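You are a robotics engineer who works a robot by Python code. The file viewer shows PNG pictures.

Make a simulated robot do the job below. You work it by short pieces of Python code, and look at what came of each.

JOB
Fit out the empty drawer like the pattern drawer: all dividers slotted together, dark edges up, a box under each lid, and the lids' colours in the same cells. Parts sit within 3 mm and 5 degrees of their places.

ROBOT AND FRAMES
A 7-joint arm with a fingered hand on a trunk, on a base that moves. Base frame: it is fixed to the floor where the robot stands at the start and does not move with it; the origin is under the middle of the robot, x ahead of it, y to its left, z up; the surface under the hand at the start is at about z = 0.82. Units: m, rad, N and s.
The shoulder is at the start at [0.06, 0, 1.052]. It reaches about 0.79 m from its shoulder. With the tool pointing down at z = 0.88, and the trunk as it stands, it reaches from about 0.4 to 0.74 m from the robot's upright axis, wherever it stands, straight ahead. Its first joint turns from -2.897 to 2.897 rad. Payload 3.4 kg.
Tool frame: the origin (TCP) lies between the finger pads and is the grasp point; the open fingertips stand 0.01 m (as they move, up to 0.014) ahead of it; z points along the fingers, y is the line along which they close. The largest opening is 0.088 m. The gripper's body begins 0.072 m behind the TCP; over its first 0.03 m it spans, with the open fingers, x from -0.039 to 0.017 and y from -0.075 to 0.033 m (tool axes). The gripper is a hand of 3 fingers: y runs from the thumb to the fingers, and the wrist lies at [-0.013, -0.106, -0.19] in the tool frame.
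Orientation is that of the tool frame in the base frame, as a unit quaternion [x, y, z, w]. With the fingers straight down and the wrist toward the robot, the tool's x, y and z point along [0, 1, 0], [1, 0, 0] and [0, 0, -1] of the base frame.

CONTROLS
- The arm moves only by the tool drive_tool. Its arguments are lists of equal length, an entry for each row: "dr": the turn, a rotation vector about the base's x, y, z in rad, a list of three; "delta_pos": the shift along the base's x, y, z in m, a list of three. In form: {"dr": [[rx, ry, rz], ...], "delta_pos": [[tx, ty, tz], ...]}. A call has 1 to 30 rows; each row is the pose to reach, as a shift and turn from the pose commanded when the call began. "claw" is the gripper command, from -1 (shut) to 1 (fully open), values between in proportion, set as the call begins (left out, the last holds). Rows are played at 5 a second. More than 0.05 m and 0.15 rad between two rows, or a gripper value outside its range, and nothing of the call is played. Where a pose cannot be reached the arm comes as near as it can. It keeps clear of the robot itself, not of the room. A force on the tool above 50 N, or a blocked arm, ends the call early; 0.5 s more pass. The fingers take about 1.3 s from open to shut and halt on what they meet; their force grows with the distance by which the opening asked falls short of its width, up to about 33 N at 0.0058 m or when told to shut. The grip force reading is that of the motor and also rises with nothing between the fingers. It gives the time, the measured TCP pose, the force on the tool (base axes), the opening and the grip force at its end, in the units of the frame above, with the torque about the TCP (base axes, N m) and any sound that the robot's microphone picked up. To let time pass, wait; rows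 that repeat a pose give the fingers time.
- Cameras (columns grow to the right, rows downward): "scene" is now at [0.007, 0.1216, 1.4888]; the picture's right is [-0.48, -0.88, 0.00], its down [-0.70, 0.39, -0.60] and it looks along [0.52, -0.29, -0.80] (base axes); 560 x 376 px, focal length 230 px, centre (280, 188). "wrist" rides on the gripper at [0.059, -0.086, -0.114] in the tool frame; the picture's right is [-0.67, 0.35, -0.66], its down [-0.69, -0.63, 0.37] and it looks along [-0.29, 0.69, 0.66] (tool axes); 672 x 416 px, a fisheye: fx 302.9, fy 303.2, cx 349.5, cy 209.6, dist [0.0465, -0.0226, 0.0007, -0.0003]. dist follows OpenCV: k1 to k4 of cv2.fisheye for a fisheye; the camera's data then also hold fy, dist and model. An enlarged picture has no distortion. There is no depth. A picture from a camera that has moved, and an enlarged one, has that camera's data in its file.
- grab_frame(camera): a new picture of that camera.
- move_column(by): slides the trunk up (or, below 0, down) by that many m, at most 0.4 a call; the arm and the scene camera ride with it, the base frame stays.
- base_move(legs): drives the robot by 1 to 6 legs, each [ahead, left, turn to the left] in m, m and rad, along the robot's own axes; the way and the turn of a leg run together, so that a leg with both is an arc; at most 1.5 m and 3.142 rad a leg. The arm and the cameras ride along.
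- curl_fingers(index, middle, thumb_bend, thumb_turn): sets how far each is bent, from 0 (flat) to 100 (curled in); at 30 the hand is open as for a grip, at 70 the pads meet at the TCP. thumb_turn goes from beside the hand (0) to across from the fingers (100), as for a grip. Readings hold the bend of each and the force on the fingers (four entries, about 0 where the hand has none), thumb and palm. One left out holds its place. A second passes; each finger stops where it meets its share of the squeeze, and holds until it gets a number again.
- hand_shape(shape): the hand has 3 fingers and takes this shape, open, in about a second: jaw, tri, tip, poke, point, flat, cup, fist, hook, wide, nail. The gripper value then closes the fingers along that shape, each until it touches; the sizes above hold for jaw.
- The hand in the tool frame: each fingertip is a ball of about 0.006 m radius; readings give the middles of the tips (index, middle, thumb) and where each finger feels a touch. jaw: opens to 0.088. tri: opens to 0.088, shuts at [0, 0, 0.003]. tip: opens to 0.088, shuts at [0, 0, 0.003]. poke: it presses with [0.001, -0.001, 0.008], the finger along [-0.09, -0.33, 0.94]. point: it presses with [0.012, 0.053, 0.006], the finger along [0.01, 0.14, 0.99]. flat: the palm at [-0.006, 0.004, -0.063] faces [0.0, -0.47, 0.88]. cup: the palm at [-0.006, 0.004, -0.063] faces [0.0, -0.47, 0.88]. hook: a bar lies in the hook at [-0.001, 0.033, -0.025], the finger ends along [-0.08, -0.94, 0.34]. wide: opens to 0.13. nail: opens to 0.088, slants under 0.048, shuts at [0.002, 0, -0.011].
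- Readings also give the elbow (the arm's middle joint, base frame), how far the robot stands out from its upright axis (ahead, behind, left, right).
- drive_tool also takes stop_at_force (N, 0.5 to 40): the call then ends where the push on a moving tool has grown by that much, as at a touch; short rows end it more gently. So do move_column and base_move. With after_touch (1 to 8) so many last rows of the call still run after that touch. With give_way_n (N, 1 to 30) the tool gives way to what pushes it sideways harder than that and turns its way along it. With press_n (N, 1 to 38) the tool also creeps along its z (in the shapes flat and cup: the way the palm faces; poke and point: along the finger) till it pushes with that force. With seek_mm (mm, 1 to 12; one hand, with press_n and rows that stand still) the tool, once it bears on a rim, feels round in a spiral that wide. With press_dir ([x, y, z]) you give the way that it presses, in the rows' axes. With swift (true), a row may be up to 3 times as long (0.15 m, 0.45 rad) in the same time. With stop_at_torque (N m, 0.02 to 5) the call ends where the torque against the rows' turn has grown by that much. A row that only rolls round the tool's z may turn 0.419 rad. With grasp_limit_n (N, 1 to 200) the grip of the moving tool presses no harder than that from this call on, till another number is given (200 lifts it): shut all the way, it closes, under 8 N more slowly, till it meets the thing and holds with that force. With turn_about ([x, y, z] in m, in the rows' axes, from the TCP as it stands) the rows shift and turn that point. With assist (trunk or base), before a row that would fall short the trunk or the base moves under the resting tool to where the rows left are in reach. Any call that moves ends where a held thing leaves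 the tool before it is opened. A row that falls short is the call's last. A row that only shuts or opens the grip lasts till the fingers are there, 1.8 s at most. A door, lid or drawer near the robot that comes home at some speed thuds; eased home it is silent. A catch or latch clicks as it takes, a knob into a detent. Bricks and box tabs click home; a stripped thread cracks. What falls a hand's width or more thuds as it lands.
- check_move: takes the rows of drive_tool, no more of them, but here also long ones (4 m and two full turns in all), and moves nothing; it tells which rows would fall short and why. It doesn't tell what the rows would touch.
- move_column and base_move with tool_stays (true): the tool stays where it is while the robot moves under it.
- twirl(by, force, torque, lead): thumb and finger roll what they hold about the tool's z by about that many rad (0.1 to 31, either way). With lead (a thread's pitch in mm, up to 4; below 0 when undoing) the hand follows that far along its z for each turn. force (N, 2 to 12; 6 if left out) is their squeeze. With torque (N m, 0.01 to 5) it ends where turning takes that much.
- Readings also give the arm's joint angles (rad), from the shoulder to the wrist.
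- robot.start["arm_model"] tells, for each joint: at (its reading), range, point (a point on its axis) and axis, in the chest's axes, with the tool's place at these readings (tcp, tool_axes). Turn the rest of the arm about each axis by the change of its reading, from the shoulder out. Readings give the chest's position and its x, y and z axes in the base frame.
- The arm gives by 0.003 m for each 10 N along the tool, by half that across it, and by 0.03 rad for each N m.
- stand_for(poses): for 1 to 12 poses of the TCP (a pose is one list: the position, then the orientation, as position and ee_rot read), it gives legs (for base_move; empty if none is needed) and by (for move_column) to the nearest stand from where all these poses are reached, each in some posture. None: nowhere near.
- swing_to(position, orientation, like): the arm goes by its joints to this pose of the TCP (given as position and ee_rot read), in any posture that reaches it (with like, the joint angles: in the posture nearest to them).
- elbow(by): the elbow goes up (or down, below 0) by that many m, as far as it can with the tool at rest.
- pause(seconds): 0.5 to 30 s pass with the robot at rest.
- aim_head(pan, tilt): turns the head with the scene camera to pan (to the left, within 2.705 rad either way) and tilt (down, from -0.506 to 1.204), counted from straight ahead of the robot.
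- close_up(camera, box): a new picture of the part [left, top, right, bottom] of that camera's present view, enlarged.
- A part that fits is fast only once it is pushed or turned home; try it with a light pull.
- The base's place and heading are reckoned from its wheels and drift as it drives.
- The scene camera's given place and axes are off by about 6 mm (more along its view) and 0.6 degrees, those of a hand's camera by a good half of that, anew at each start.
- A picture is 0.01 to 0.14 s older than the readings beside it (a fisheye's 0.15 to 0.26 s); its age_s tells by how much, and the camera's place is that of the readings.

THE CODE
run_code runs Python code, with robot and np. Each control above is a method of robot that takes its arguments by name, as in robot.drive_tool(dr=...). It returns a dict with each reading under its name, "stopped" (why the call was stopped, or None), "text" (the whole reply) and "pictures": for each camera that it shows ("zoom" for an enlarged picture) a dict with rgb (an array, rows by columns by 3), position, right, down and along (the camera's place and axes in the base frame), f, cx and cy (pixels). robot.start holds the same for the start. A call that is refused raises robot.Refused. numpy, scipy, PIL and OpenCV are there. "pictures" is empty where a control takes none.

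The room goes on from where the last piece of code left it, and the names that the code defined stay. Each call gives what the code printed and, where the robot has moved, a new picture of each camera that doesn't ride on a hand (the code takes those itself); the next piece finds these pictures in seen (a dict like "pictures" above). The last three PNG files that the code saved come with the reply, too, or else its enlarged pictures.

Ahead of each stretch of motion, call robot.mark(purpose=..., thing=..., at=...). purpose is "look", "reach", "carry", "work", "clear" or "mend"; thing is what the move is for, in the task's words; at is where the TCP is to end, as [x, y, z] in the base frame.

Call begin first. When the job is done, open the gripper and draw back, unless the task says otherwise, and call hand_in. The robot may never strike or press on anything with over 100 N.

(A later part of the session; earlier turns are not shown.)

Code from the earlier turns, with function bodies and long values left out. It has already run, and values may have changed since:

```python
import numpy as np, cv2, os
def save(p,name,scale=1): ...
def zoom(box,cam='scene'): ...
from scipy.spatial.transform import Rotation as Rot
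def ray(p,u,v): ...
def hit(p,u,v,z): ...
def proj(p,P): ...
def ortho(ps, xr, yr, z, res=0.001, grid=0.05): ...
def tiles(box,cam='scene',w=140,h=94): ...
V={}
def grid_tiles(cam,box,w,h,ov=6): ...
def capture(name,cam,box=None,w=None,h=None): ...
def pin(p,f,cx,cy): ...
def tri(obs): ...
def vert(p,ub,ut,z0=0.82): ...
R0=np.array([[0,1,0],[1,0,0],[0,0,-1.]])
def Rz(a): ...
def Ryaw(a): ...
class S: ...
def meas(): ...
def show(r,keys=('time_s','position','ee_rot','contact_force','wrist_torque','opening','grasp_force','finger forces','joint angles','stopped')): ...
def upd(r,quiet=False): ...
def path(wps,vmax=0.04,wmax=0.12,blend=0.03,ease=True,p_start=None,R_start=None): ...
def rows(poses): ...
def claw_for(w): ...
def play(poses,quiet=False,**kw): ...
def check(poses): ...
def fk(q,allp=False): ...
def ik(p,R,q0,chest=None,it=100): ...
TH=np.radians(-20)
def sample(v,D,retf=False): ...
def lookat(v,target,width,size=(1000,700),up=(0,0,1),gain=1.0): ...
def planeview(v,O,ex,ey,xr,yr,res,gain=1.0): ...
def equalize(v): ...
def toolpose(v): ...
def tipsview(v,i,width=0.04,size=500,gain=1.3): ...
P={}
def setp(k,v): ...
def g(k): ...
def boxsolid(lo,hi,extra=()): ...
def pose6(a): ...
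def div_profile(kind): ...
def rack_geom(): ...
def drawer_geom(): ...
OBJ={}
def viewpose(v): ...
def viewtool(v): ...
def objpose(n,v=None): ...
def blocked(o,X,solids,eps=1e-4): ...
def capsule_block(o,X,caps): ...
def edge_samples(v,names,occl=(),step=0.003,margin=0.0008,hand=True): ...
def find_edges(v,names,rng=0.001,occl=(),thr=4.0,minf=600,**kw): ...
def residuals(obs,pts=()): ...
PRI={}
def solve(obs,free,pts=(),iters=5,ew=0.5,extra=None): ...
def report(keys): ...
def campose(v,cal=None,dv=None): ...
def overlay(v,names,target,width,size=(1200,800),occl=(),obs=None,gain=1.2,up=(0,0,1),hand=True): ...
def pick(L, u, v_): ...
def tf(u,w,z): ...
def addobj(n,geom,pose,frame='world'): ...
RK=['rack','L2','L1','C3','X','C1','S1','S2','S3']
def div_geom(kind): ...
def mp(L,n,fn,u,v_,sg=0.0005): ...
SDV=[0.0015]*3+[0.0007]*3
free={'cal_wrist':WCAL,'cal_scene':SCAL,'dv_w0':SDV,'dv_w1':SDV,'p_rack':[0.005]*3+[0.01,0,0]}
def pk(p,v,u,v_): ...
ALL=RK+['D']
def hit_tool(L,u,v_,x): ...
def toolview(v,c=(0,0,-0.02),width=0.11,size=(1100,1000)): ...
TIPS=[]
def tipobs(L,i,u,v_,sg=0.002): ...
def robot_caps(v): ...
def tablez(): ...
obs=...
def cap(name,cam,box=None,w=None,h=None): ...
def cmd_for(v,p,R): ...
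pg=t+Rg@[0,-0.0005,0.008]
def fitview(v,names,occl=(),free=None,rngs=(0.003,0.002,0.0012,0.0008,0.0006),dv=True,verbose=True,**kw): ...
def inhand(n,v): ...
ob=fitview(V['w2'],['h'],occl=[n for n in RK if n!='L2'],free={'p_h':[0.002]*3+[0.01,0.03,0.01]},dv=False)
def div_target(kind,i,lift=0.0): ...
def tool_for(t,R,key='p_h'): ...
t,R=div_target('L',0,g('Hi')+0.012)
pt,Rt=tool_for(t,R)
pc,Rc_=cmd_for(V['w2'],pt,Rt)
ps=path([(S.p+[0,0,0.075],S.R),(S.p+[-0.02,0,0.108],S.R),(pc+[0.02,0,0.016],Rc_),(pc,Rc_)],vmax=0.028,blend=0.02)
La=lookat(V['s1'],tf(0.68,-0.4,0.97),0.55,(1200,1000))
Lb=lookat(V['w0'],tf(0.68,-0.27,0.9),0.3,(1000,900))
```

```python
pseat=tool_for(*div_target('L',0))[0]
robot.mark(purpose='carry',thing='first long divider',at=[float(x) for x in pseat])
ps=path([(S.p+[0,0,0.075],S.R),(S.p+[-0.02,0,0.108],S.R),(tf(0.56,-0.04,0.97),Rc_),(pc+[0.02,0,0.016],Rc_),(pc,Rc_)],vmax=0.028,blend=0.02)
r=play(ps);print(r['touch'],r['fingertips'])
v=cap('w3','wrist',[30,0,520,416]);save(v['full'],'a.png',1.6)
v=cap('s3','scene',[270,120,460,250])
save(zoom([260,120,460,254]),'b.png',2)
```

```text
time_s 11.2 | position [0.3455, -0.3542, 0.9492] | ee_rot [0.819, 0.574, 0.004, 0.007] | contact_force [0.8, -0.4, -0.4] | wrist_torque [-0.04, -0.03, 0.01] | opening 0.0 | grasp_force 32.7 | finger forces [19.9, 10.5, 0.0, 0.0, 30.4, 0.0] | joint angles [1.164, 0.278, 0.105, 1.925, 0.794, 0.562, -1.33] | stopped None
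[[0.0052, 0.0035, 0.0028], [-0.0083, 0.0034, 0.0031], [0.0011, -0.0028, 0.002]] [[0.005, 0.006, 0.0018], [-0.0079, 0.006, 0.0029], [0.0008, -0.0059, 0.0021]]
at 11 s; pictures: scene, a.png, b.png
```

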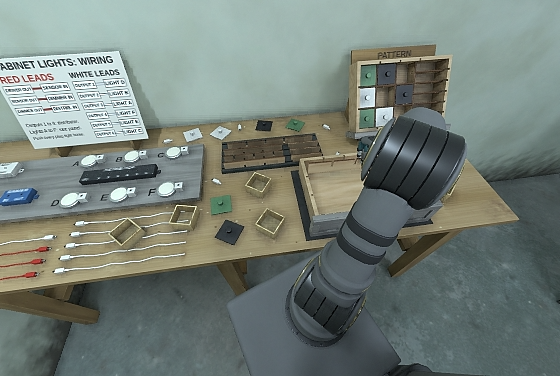

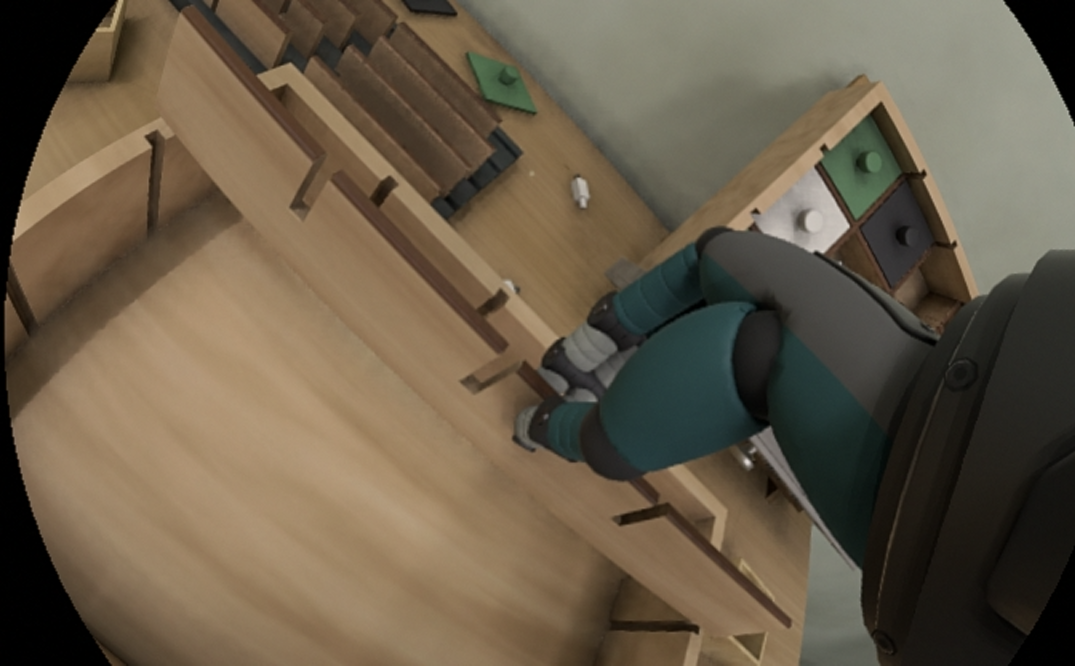

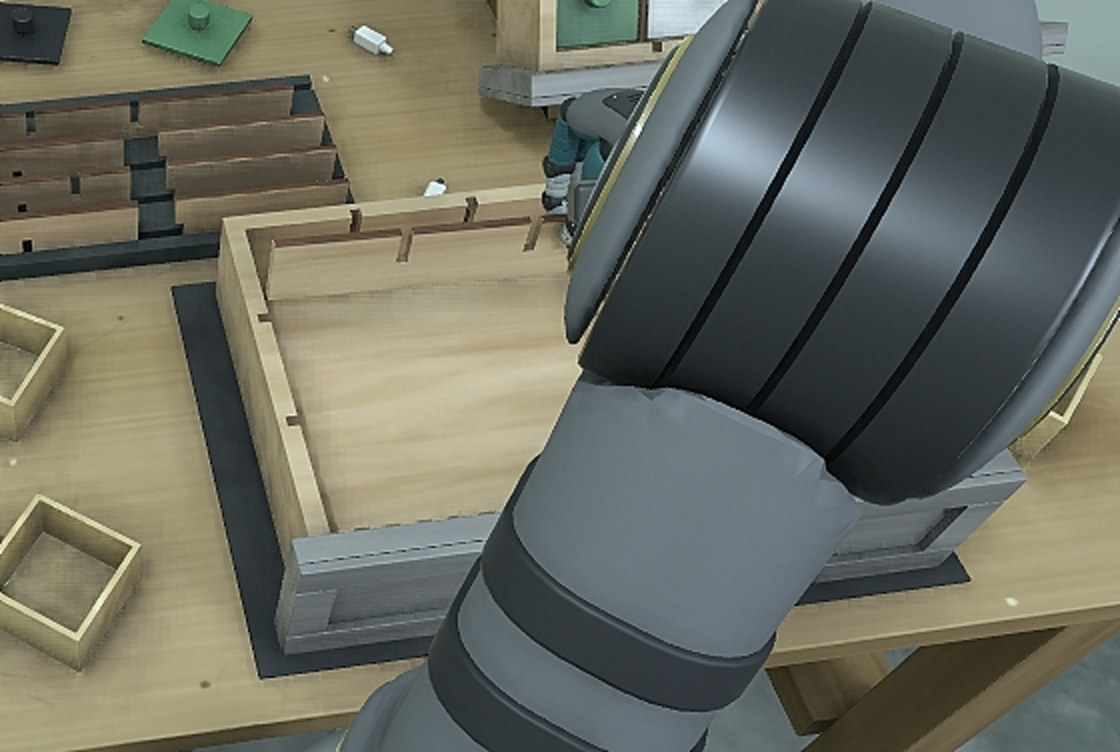

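```python
v=V['w3'];setp('H',0.048)
RK.remove('L2')
obD=fitview(v,['D'],occl=['h']+RK)
obh=fitview(v,['h'],free={'p_h':[0.002]*3+[0.01,0.05,0.01],'H':0.001},dv=False)
def ends_view(v,names,pts,width=0.07,size=(750,750),occl=(),obs=None,hand=True):
    return np.hstack([overlay(v,names,p,width,size,occl=occl,obs=obs,hand=hand)['rgb'] for p in pts])
t,R=objpose('h',v);Lh=g('LL')/2
save(ends_view(v,['h','D'],[t+R@[Lh-0.01,0,0.045],t+R@[-Lh+0.01,0,0.045]],0.09),'a.png')
save(overlay(v,['h','D'],t+R@[0.02,0,0.04],0.42,(1500,900),up=tf(1,0,0)),'b.png')
save(overlay(V['s3'],['D'],t+R@[0.1,0,0.04],0.25,(1200,900)),'c.png')
```

```text
w3 (611, 0.16009321918842823, 0.9967266775777414) {'D': 611}
dv_w3      [-0.0004  0.0001 -0.001  -0.0002 -0.001  -0.0001] +- [0.0004 0.0008 0.0002 0.0002 0.0001 0.0001]
w3 (372, 0.4809550328949632, 0.9919354838709677) {'h': 372}
p_h        [ 0.0012  0.0023 -0.008   0.0123  0.083   0.0126] +- [0.     0.0001 0.0001 0.0006 0.0044 0.0008]
H          [0.045] +- [0.0002]
at 11 s; pictures: a.png, b.png, c.png
```

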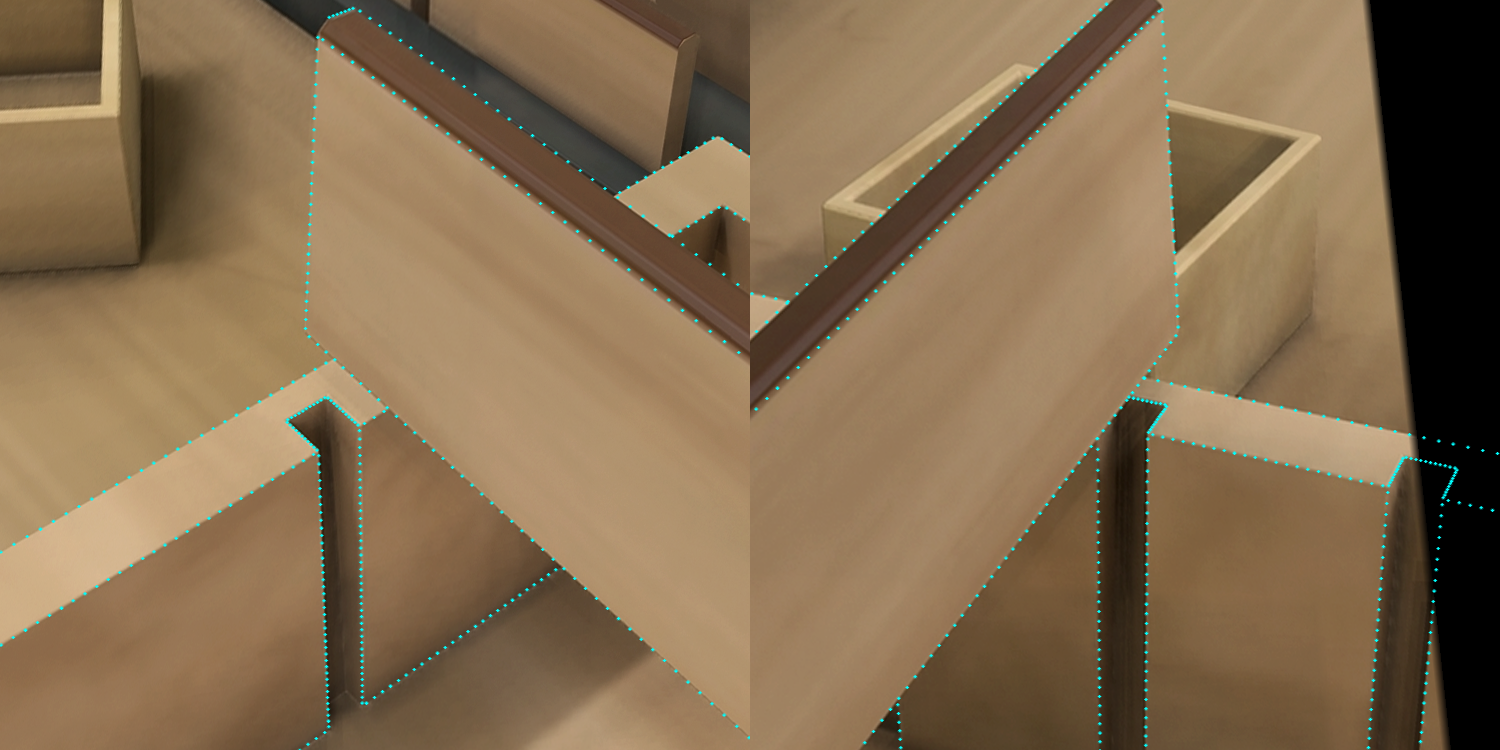

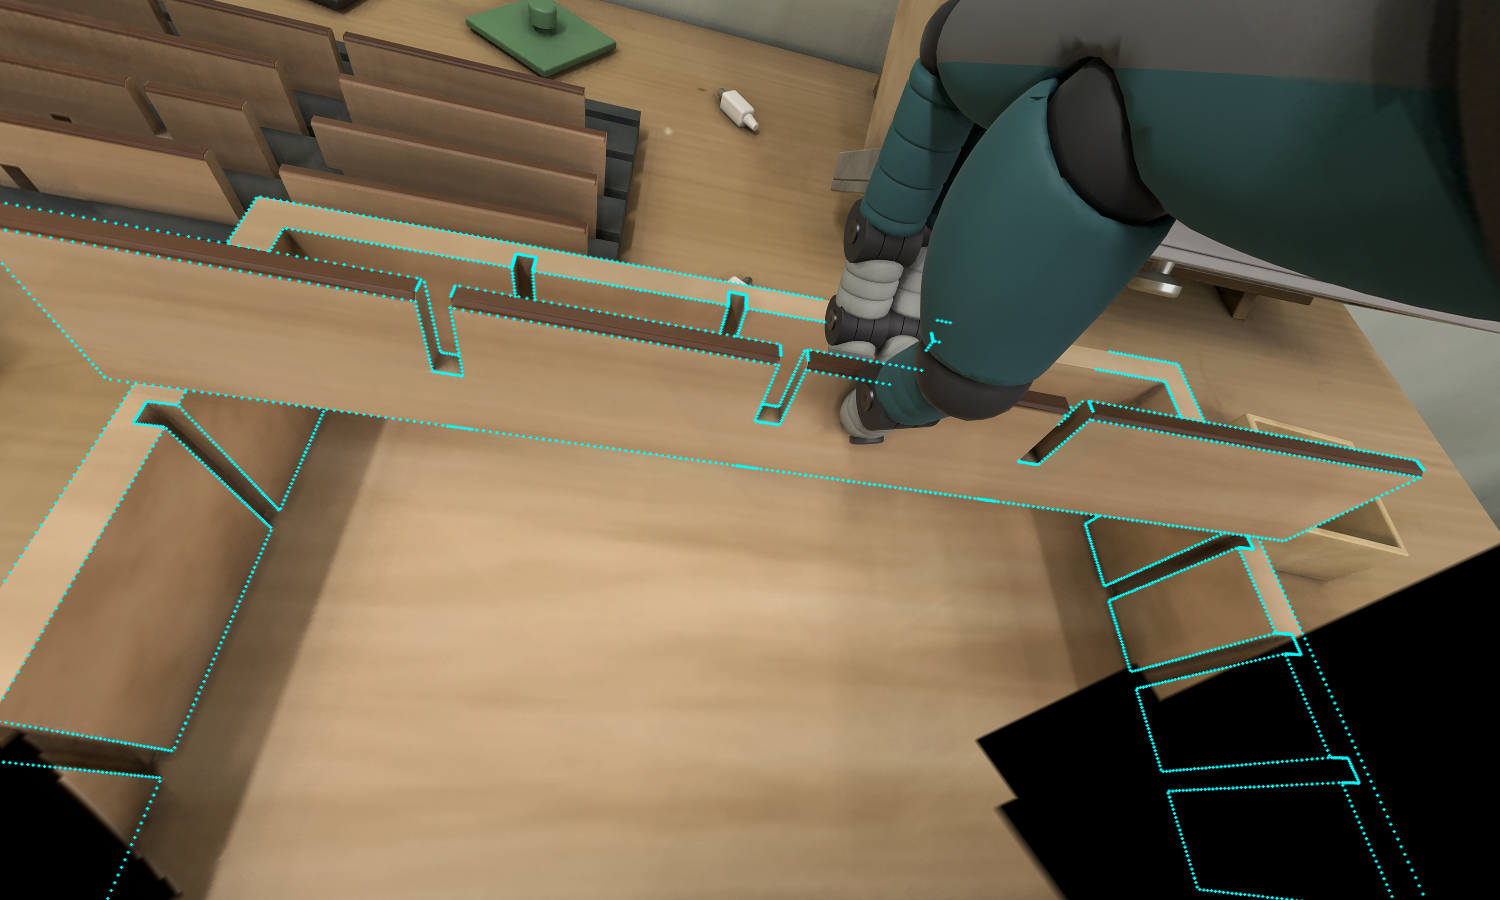

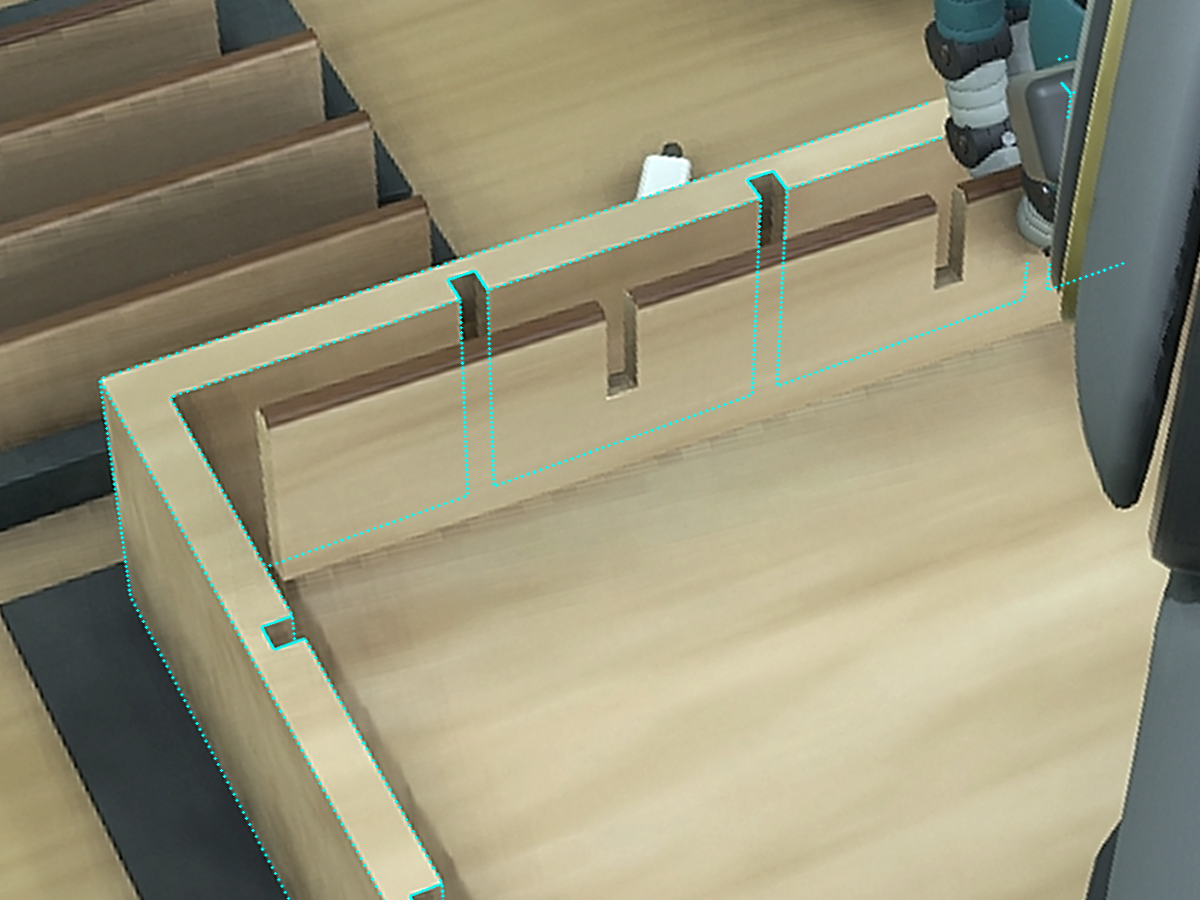

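```python
def toworld(n,v):
    t,R=objpose(n,v);M=R@R0.T;yaw=np.arctan2(M[1,0],M[0,0])
    x=R[:,0];yaw=np.arctan2(-x[0],x[1]);rv=Rot.from_matrix(Ryaw(yaw).T@R).as_rotvec();return np.r_[t,yaw,rv[0],rv[1]]
addobj('hw',lambda:div_geom('L'),toworld('h',V['w3']))
fr={'p_hw':[0.002]*3+[0.01,0.05,0.01],'H':0.002,'band':0.001,'ch':0.0005,'sd':0.001}
for rng in(0.001,0.0006,0.0004):
    ob=find_edges(V['w3'],['hw'],rng,['D'])+find_edges(V['s3'],['hw'],rng,['D'])
    print(solve(ob,fr,iters=3))
report(fr);print(inhand('hw',V['w3']))
t,R=objpose('hw')
a=np.hstack([lookat(V['w3'],t+R@p,0.03,(700,700),gain=1.3)['rgb'] for p in([0.02,0,0.008],[-0.056,0,0.008])])
b=np.hstack([overlay(V['w3'],['hw'],t+R@p,0.03,(700,700),obs=ob,gain=1.3)['rgb'] for p in([0.02,0,0.008],[-0.056,0,0.008])])
save(np.vstack([a,b]),'a.png')
a=np.hstack([lookat(V['s3'],t+R@[0.17,0,0.025],0.06,(700,700),gain=1.1)['rgb'],overlay(V['s3'],['hw'],t+R@[0.17,0,0.025],0.06,(700,700),obs=ob,gain=1.1)['rgb']]);save(a,'b.png')
```

```text
(628, 0.22070048231312317, 0.9920382165605095)
(625, 0.21611666674468952, 0.9952)
(623, 0.21745373338389176, 0.9983948635634029)
p_hw       [ 0.3487 -0.3547  0.9563 -0.3605  0.0742  0.0138] +- [0.0001 0.0001 0.0002 0.0005 0.0063 0.0007]
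H          [0.0445] +- [0.0003]
band       [0.0015] +- [0.0002]
ch         [0.0013] +- [0.0002]
sd         [0.0227] +- [0.0002]
[ 0.0012  0.0024 -0.0079  0.0128  0.0904  0.0127]
at 11 s; pictures: a.png, b.png
```

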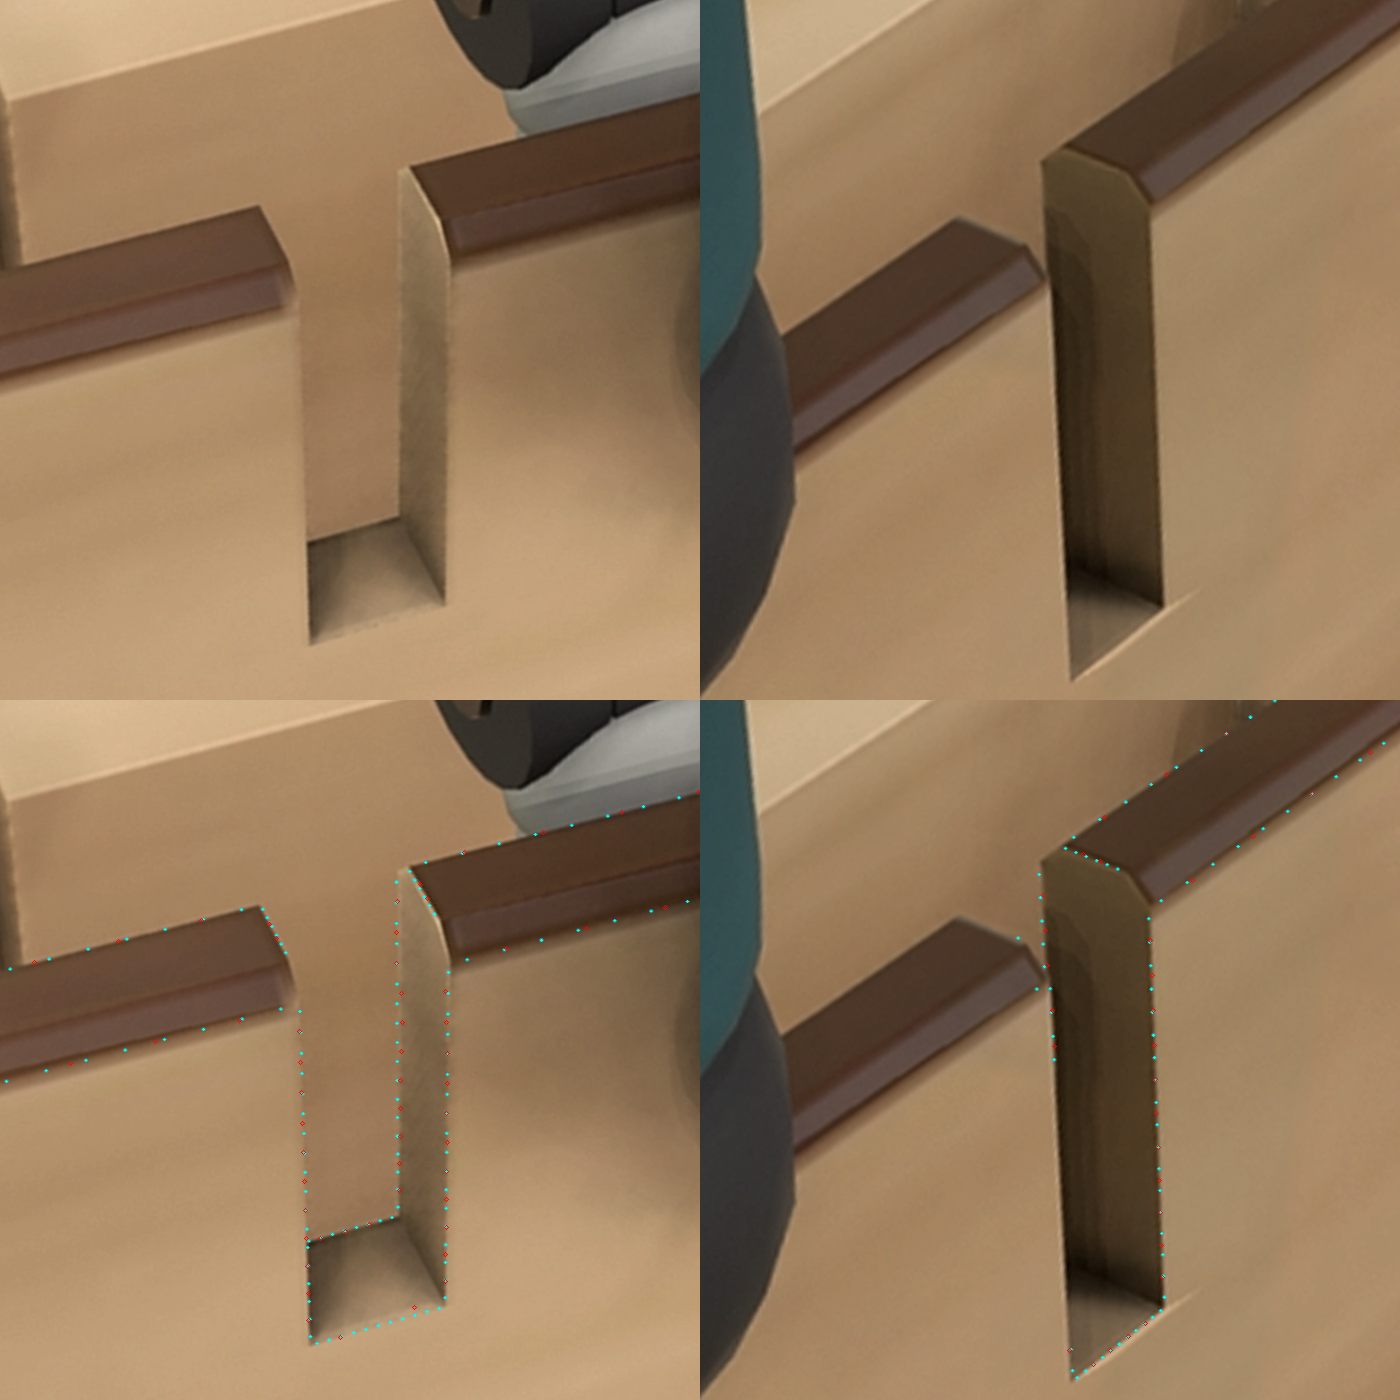

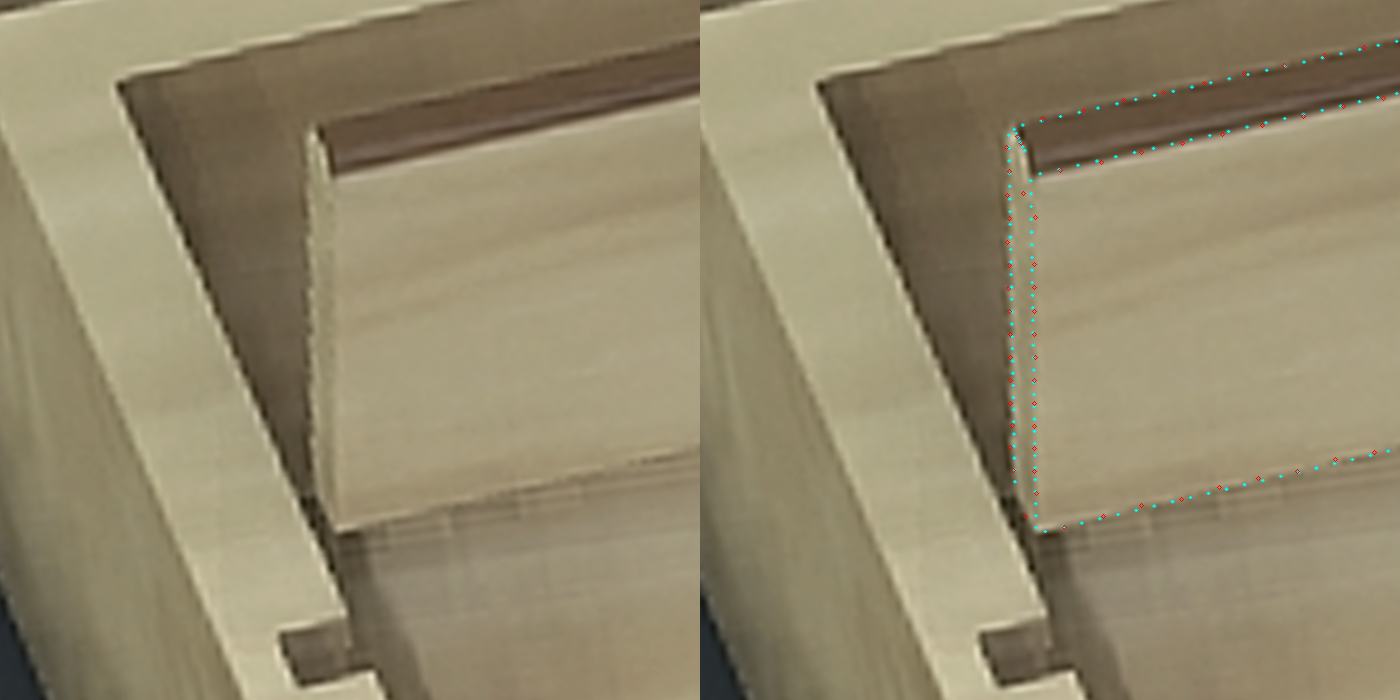

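```python
for k,x in dict(H=0.045,ch=0.0015,chb=0.0015,band=0.0015).items(): setp(k,x)
free.pop('ch',None);free.pop('band',None)
free.update({'p_hw':[0.002]*3+[0.01,0.05,0.01],'dv_w2':SDV,'dv_w3':SDV,'H':0.001})
SETS=[(V[n],ALL,[]) for n in('w0','w1','s0','s1')]+[(V['w2'],RK,['L2']),(V['w3'],RK+['D','hw'],[]),(V['s3'],RK+['D','hw'],[])]
for rng in(0.0008,0.0005):
    obs=sum([find_edges(v,nm,rng,oc) for v,nm,oc in SETS],[])
    print(rng,solve(obs,free,TIPS,iters=2,extra=tablez))
report([k for k in free if not k.startswith('p_') or k in('p_D','p_hw','p_L1')])
def rel_to(n,t,R,v=None):
    a,A_=objpose(n,v);return R.T@(a-t),Rot.from_matrix(R.T@A_).as_rotvec()
setp('p_h',inhand('hw',V['w3']));print(P['p_h'])
print(rel_to('hw',*div_target('L',0,g('Hi'))))
```

```text
0.0008 (10484, 0.218087419702177, 0.9823540633346051)
0.0005 (10401, 0.2023436018356411, 0.9959619267378137)
cal_wrist  [ 0.0026 -0.0031  0.0017 -0.0005  0.0039  0.0024] +- [0.0011 0.001  0.0011 0.001  0.0011 0.0013]
cal_scene  [ 0.007  -0.0078 -0.0042 -0.0028 -0.004   0.0052] +- [0.0005 0.0008 0.001  0.0013 0.0011 0.0016]
dv_w0      [ 0.001   0.0003 -0.0007  0.0004  0.0003  0.0002] +- [0.0009 0.001  0.0008 0.0005 0.0005 0.0005]
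dv_w1      [-0.0003  0.0001  0.0008 -0.0009 -0.0002 -0.001 ] +- [0.0009 0.0011 0.0008 0.0004 0.0004 0.0004]
p_L1       [ 0.6612 -0.1806  0.8689 -0.3507 -0.0006 -0.0003] +- [0.0012 0.0012 0.0011 0.0013 0.0032 0.0004]
LL         [0.3446] +- [0.0006]
LC         [0.2289] +- [0.0004]
LS         [0.1193] +- [0.0002]
Ls1        [0.0764] +- [0.0001]
pitch      [0.076] +- [0.0001]
pitchy     [0.0759] +- [0.0001]
qs         [0.076] +- [0.0001]
sd         [0.0229] +- [0.0001]
sdb        [0.0232] +- [0.0003]
rL         [0.3993] +- [0.0006]
rp         [0.034] +- [0.0013]
re         [0.0105] +- [0.0026]
rh         [0.0152] +- [0.0002]
tab        [0.0139] +- [0.0006]
t          [0.0062] +- [0.]
sw         [0.0066] +- [0.]
rg         [0.007] +- [0.001]
p_D        [ 0.3696 -0.1812  0.8967 -0.3508  0.      0.    ] +- [0.0011 0.0011 0.0011 0.0012 0.     0.    ]
Li         [0.338] +- [0.0006]
Di         [0.2219] +- [0.0004]
tw         [0.0119] +- [0.0001]
Hi         [0.0656] +- [0.0002]
Ho         [0.0735] +- [0.0003]
gx1        [0.073] +- [0.0001]
gw         [0.0067] +- [0.0001]
gd         [0.0069] +- [0.0001]
p_hw       [ 0.3486 -0.3542  0.9562 -0.3609  0.0731  0.0138] +- [0.0011 0.0011 0.0011 0.0013 0.0046 0.0008]
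dv_w2      [ 0.0002 -0.0006  0.001   0.0006  0.0003  0.001 ] +- [0.0009 0.0012 0.0008 0.0004 0.0004 0.0004]
dv_w3      [-0.0005  0.0003 -0.0009 -0.0003 -0.0004 -0.0003] +- [0.0008 0.0009 0.0008 0.0005 0.0005 0.0004]
H          [0.045] +- [0.0002]
[ 0.0011  0.0024 -0.008   0.0133  0.0892  0.013 ]
(array([-0.0008,  0.0018, -0.0144]), array([0.073 , 0.0142, 0.0101]))
at 11 s; pictures: none, as the robot has not moved
```

```python
def goto_obj(v,t,R,key='p_h',**kw):
    pt,Rt=tool_for(t,R,key);pc,Rc_=cmd_for(v,pt,Rt)
    return play(path([(pc,Rc_)],vmax=kw.pop('vmax',0.008),wmax=kw.pop('wmax',0.04)),**kw)
r=goto_obj(V['w3'],*div_target('L',0,g('Hi')+0.003))
WB=[30,0,520,416]
def measure_held(name,t,R,world=('D',),occl=(),box=WB,pics=True,L=None,rng=(0.003,0.002,0.0012,0.0008,0.0005)):
    v=cap(name,'wrist',box)
    ob=fitview(v,list(world),occl=['h']+list(occl),rngs=rng)
    ob+=fitview(v,['h'],occl=list(world)+list(occl),free={'p_h':[0.002]*3+[0.01,0.05,0.02]},dv=False,rngs=rng)
    v['obs']=ob;v['p_h']=P['p_h'].copy()
    a,A_=objpose('h',v);pr=OBJ['h']['geom']()[0];x0=pr[0][1][3];x1=-pr[-1][1][0]
    print('rel',rel_to('h',t,R,v))
    for nm,x in(('+x end',x0),('-x end',x1)):
        print(nm,'top',1000*(R.T@(a+A_@[x,0,0]-t)-[x,0,0]),'bottom',1000*(R.T@(a+A_@[x,0,g('H')]-t)-[x,0,g('H')]),'mm')
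    if pics: save(ends_view(v,['h']+list(world),[a+A_@[x0-0.01,0,0.035],a+A_@[x1+0.01,0,0.035]],0.08),'a.png')
    return v
v=measure_held('w4',*div_target('L',0,g('Hi')))
```

```text
time_s 12.6 | position [0.3461, -0.3536, 0.9377] | ee_rot [0.815, 0.577, 0.02, 0.043] | contact_force [-0.2, 0.0, 0.0] | wrist_torque [0.0, 0.01, 0.02] | opening 0.0 | grasp_force 33.2 | finger forces [20.0, 10.3, 0.0, 0.1, 30.5, 0.0] | joint angles [1.255, 0.283, 0.178, 2.002, 1.026, 0.501, -1.6] | stopped None
w4 (513, 0.15969069429861393, 1.0) {'D': 513}
dv_w4      [-0.0009  0.0034 -0.0027  0.0022  0.0002 -0.0003] +- [0.0004 0.0008 0.0003 0.0002 0.0001 0.0001]
w4 (348, 0.23167418872192655, 0.9971264367816092) {'h': 348}
p_h        [ 0.0011  0.0024 -0.008   0.0179  0.0898  0.0127] +- [0.0001 0.0001 0.0001 0.0006 0.0017 0.0008]
rel (array([ 0.0001,  0.0011, -0.0023]), array([-0.0009, -0.0012,  0.01  ]))
+x end top [ 0.0724  2.7721 -2.0594] bottom [ 0.0199  2.8119 -2.0594] mm
-x end top [ 0.0897 -0.6568 -2.4585] bottom [ 0.0372 -0.617  -2.4585] mm
at 13 s; pictures: scene, a.png
```

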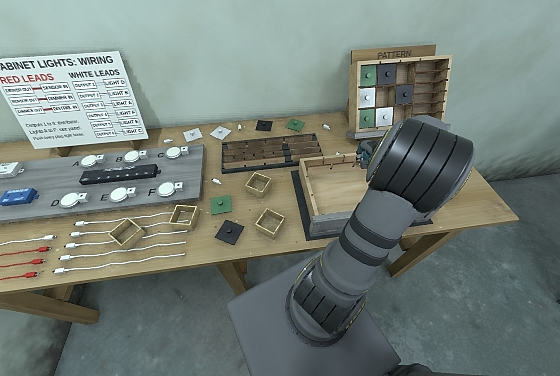

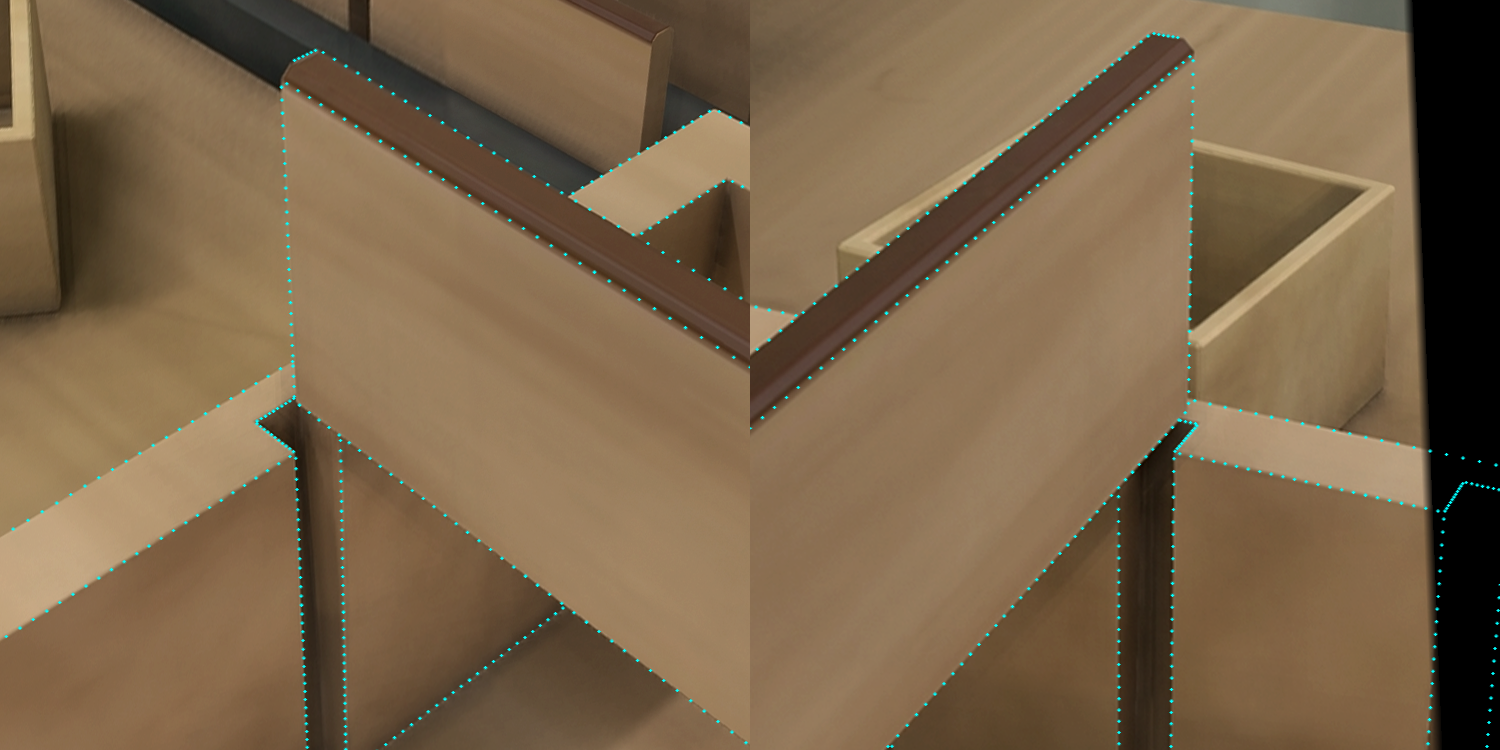

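```python
r=goto_obj(V['w4'],*div_target('L',0,g('Hi')+0.001))
v=measure_held('w5',*div_target('L',0,g('Hi')))
```

```text
time_s 13.2 | position [0.3436, -0.3532, 0.9352] | ee_rot [0.813, 0.58, 0.021, 0.044] | contact_force [-0.4, 0.8, -0.4] | wrist_torque [-0.01, -0.01, 0.0] | opening 0.0 | grasp_force 32.7 | finger forces [20.0, 10.3, 0.1, 0.0, 30.4, 0.0] | joint angles [1.262, 0.284, 0.18, 2.007, 1.035, 0.506, -1.621] | stopped None
w5 (503, 0.15555047912606462, 1.0) {'D': 503}
dv_w5      [-0.0009  0.0011 -0.0078  0.0041 -0.      0.0022] +- [0.0004 0.0008 0.0003 0.0002 0.0001 0.0001]
w5 (347, 0.23158461108382578, 0.9971181556195965) {'h': 347}
p_h        [ 0.0011  0.0024 -0.008   0.0191  0.09    0.0124] +- [0.0001 0.0001 0.0001 0.0006 0.0017 0.0008]
rel (array([ 0.0005,  0.0007, -0.002 ]), array([-0.0054, -0.0008,  0.008 ]))
+x end top [ 0.4803  2.1107 -1.8957] bottom [ 0.4441  2.3537 -1.8963] mm
-x end top [ 0.4914 -0.6344 -2.1582] bottom [ 0.4552 -0.3914 -2.1588] mm
at 13 s; pictures: scene, a.png
```

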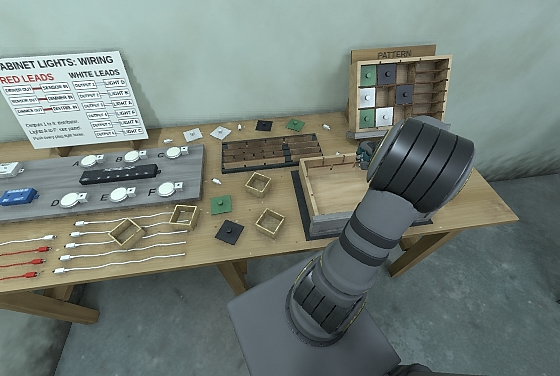

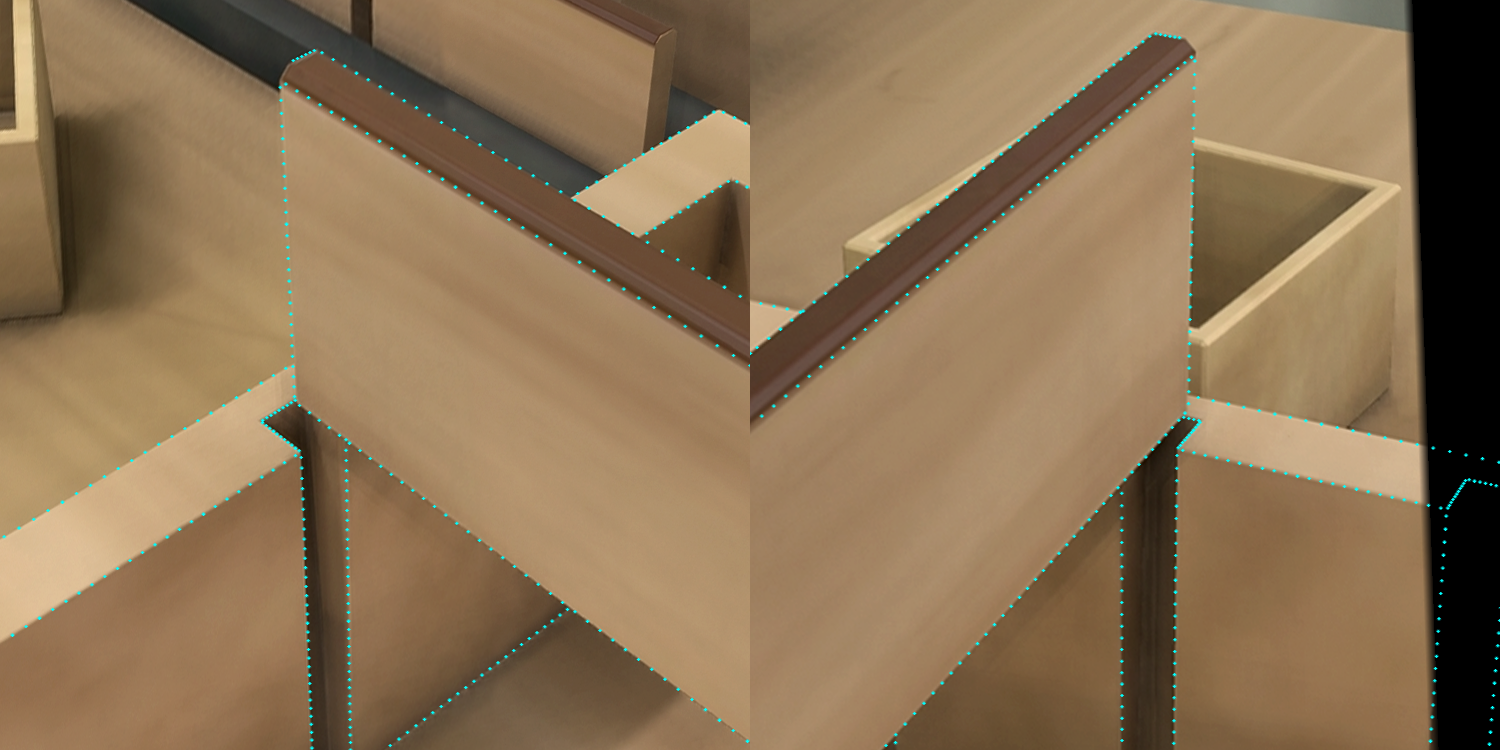

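```python
print([V[n]['full']['age_s'] for n in('w3','w4','w5')],[t['age_s'] for t in V['w5']['tiles']][-3:])
r=upd(robot.pause(seconds=0.5))
v=measure_held('w6',*div_target('L',0,g('Hi')));print(v['full']['age_s'])
```

```text
[0.23, 0.215, 0.215] [0.215, 0.215, 0.215]
time_s 13.7 | position [0.3436, -0.3531, 0.9351] | ee_rot [0.813, 0.58, 0.021, 0.044] | contact_force [0.8, 0.2, -1.0] | wrist_torque [0.01, -0.02, 0.01] | opening 0.0 | grasp_force 33.5 | finger forces [20.0, 10.3, 0.1, 0.0, 30.3, 0.0] | joint angles [1.262, 0.284, 0.18, 2.007, 1.035, 0.506, -1.623] | stopped None
w6 (517, 0.15143176361583033, 1.0) {'D': 517}
dv_w6      [-0.0008  0.0006  0.0004  0.0019 -0.0004  0.0009] +- [0.0004 0.0008 0.0003 0.0002 0.0001 0.0001]
w6 (349, 0.23099261094471868, 0.994269340974212) {'h': 349}
p_h        [ 0.0011  0.0024 -0.008   0.019   0.0901  0.0124] +- [0.0001 0.0001 0.0001 0.0006 0.0017 0.0008]
rel (array([ 0.0003, -0.0006, -0.0006]), array([-0.0054, -0.0002, -0.0006]))
+x end top [ 0.3263 -0.7488 -0.5955] bottom [ 0.3173 -0.5069 -0.5961] mm
-x end top [ 0.3264 -0.5351 -0.6655] bottom [ 0.3174 -0.2933 -0.6662] mm
0.225
at 14 s; pictures: scene, a.png
```

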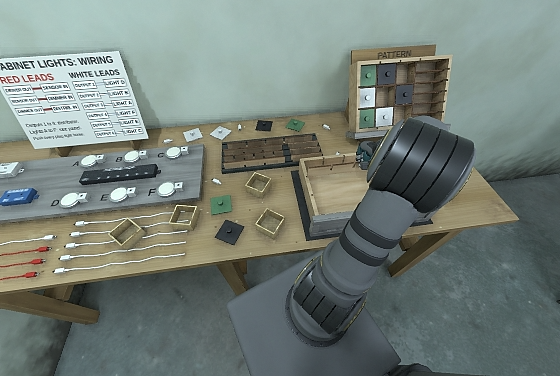

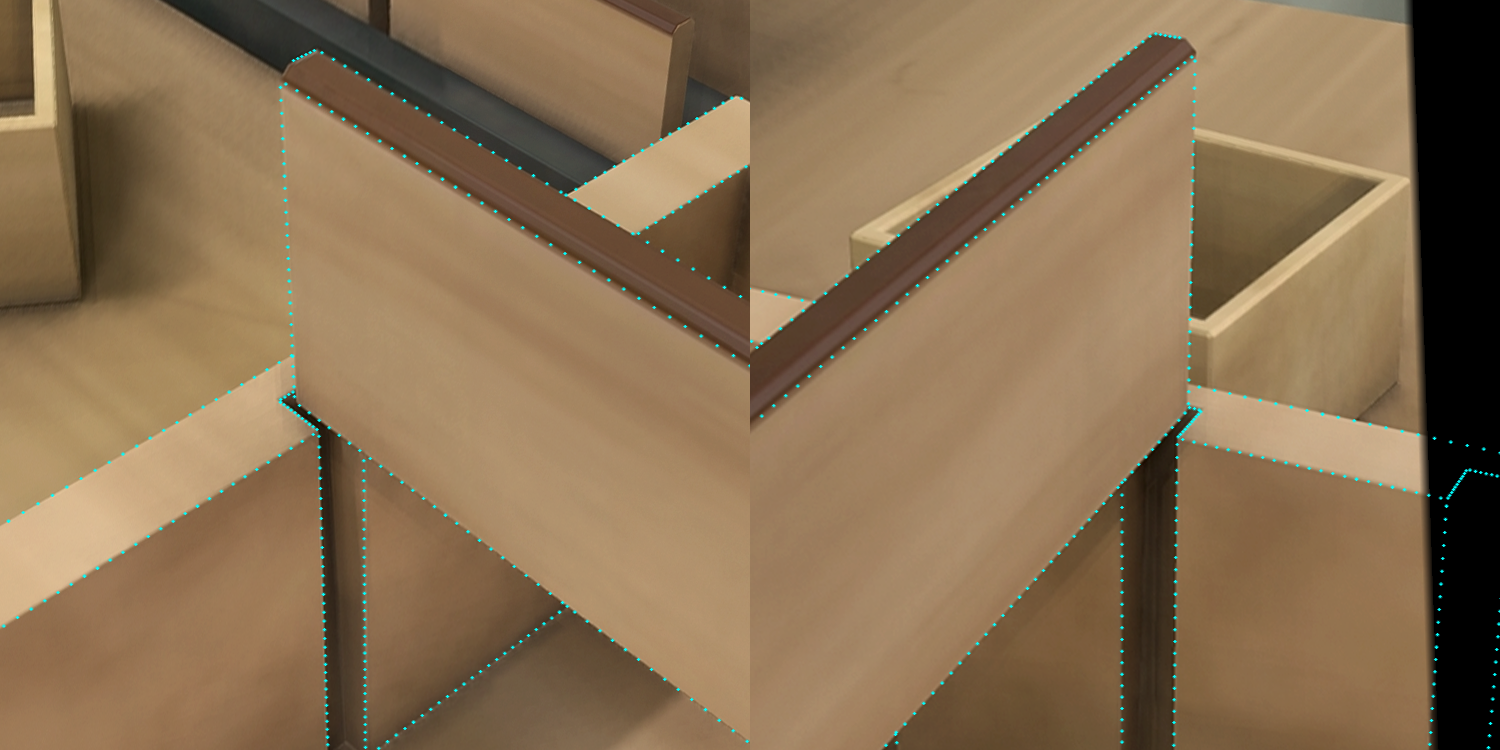

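```python
def descend(v,tgt,lifts,key='p_h',force=8,**kw):
    ps=[]
    for l in lifts:
        pt,Rt=tool_for(*tgt(l),key);ps.append(cmd_for(v,pt,Rt))
    S.goal=ps[-1]
    return play(ps,stop_at_force=force,**kw)
Hi=g('Hi')
lifts=[Hi-0.0005,Hi-0.003,Hi-0.006]+list(np.arange(Hi-0.011,0.004,-0.005))+[0.003,0.001,-0.0005,-0.0005,-0.0005]
r=descend(V['w6'],lambda l:div_target('L',0,l),lifts);print(r.get('mean force'),r['touch'])
v=measure_held('w7',*div_target('L',0,0))
```

```text
time_s 17.6 | position [0.3437, -0.354, 0.8674] | ee_rot [0.814, 0.58, 0.019, 0.039] | contact_force [0.3, -1.2, -1.2] | wrist_torque [-0.02, -0.01, -0.03] | opening 0.0 | grasp_force 32.9 | finger forces [21.1, 10.3, 0.1, 0.0, 31.6, 0.0] | joint angles [1.339, 0.466, 0.271, 2.021, 1.278, 0.387, -1.953] | stopped None
[-0.02, 0.15, -0.57] [[0.0056, 0.003, 0.0034], [-0.0072, 0.0025, 0.0028], [-0.0012, -0.0028, 0.0029]]
w7 (474, 0.2176652448999422, 1.0) {'D': 474}
dv_w7      [ 0.0007  0.0004 -0.0011  0.0008 -0.0005 -0.0003] +- [0.0004 0.0006 0.0005 0.0001 0.0001 0.0001]
w7 (340, 0.1971980574995431, 0.9970588235294118) {'h': 340}
p_h        [ 0.0009  0.0023 -0.0081  0.0179  0.0911  0.0113] +- [0.0001 0.0001 0.0001 0.001  0.0016 0.0012]
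rel (array([-0.0005,  0.0002,  0.0001]), array([ 0.0041,  0.0007, -0.0022]))
+x end top [-0.4825 -0.1429 -0.0326] bottom [-0.4511 -0.3278 -0.033 ] mm
-x end top [-0.4816  0.618   0.2107] bottom [-0.4502  0.4332  0.2104] mm
at 18 s; pictures: scene, a.png
```

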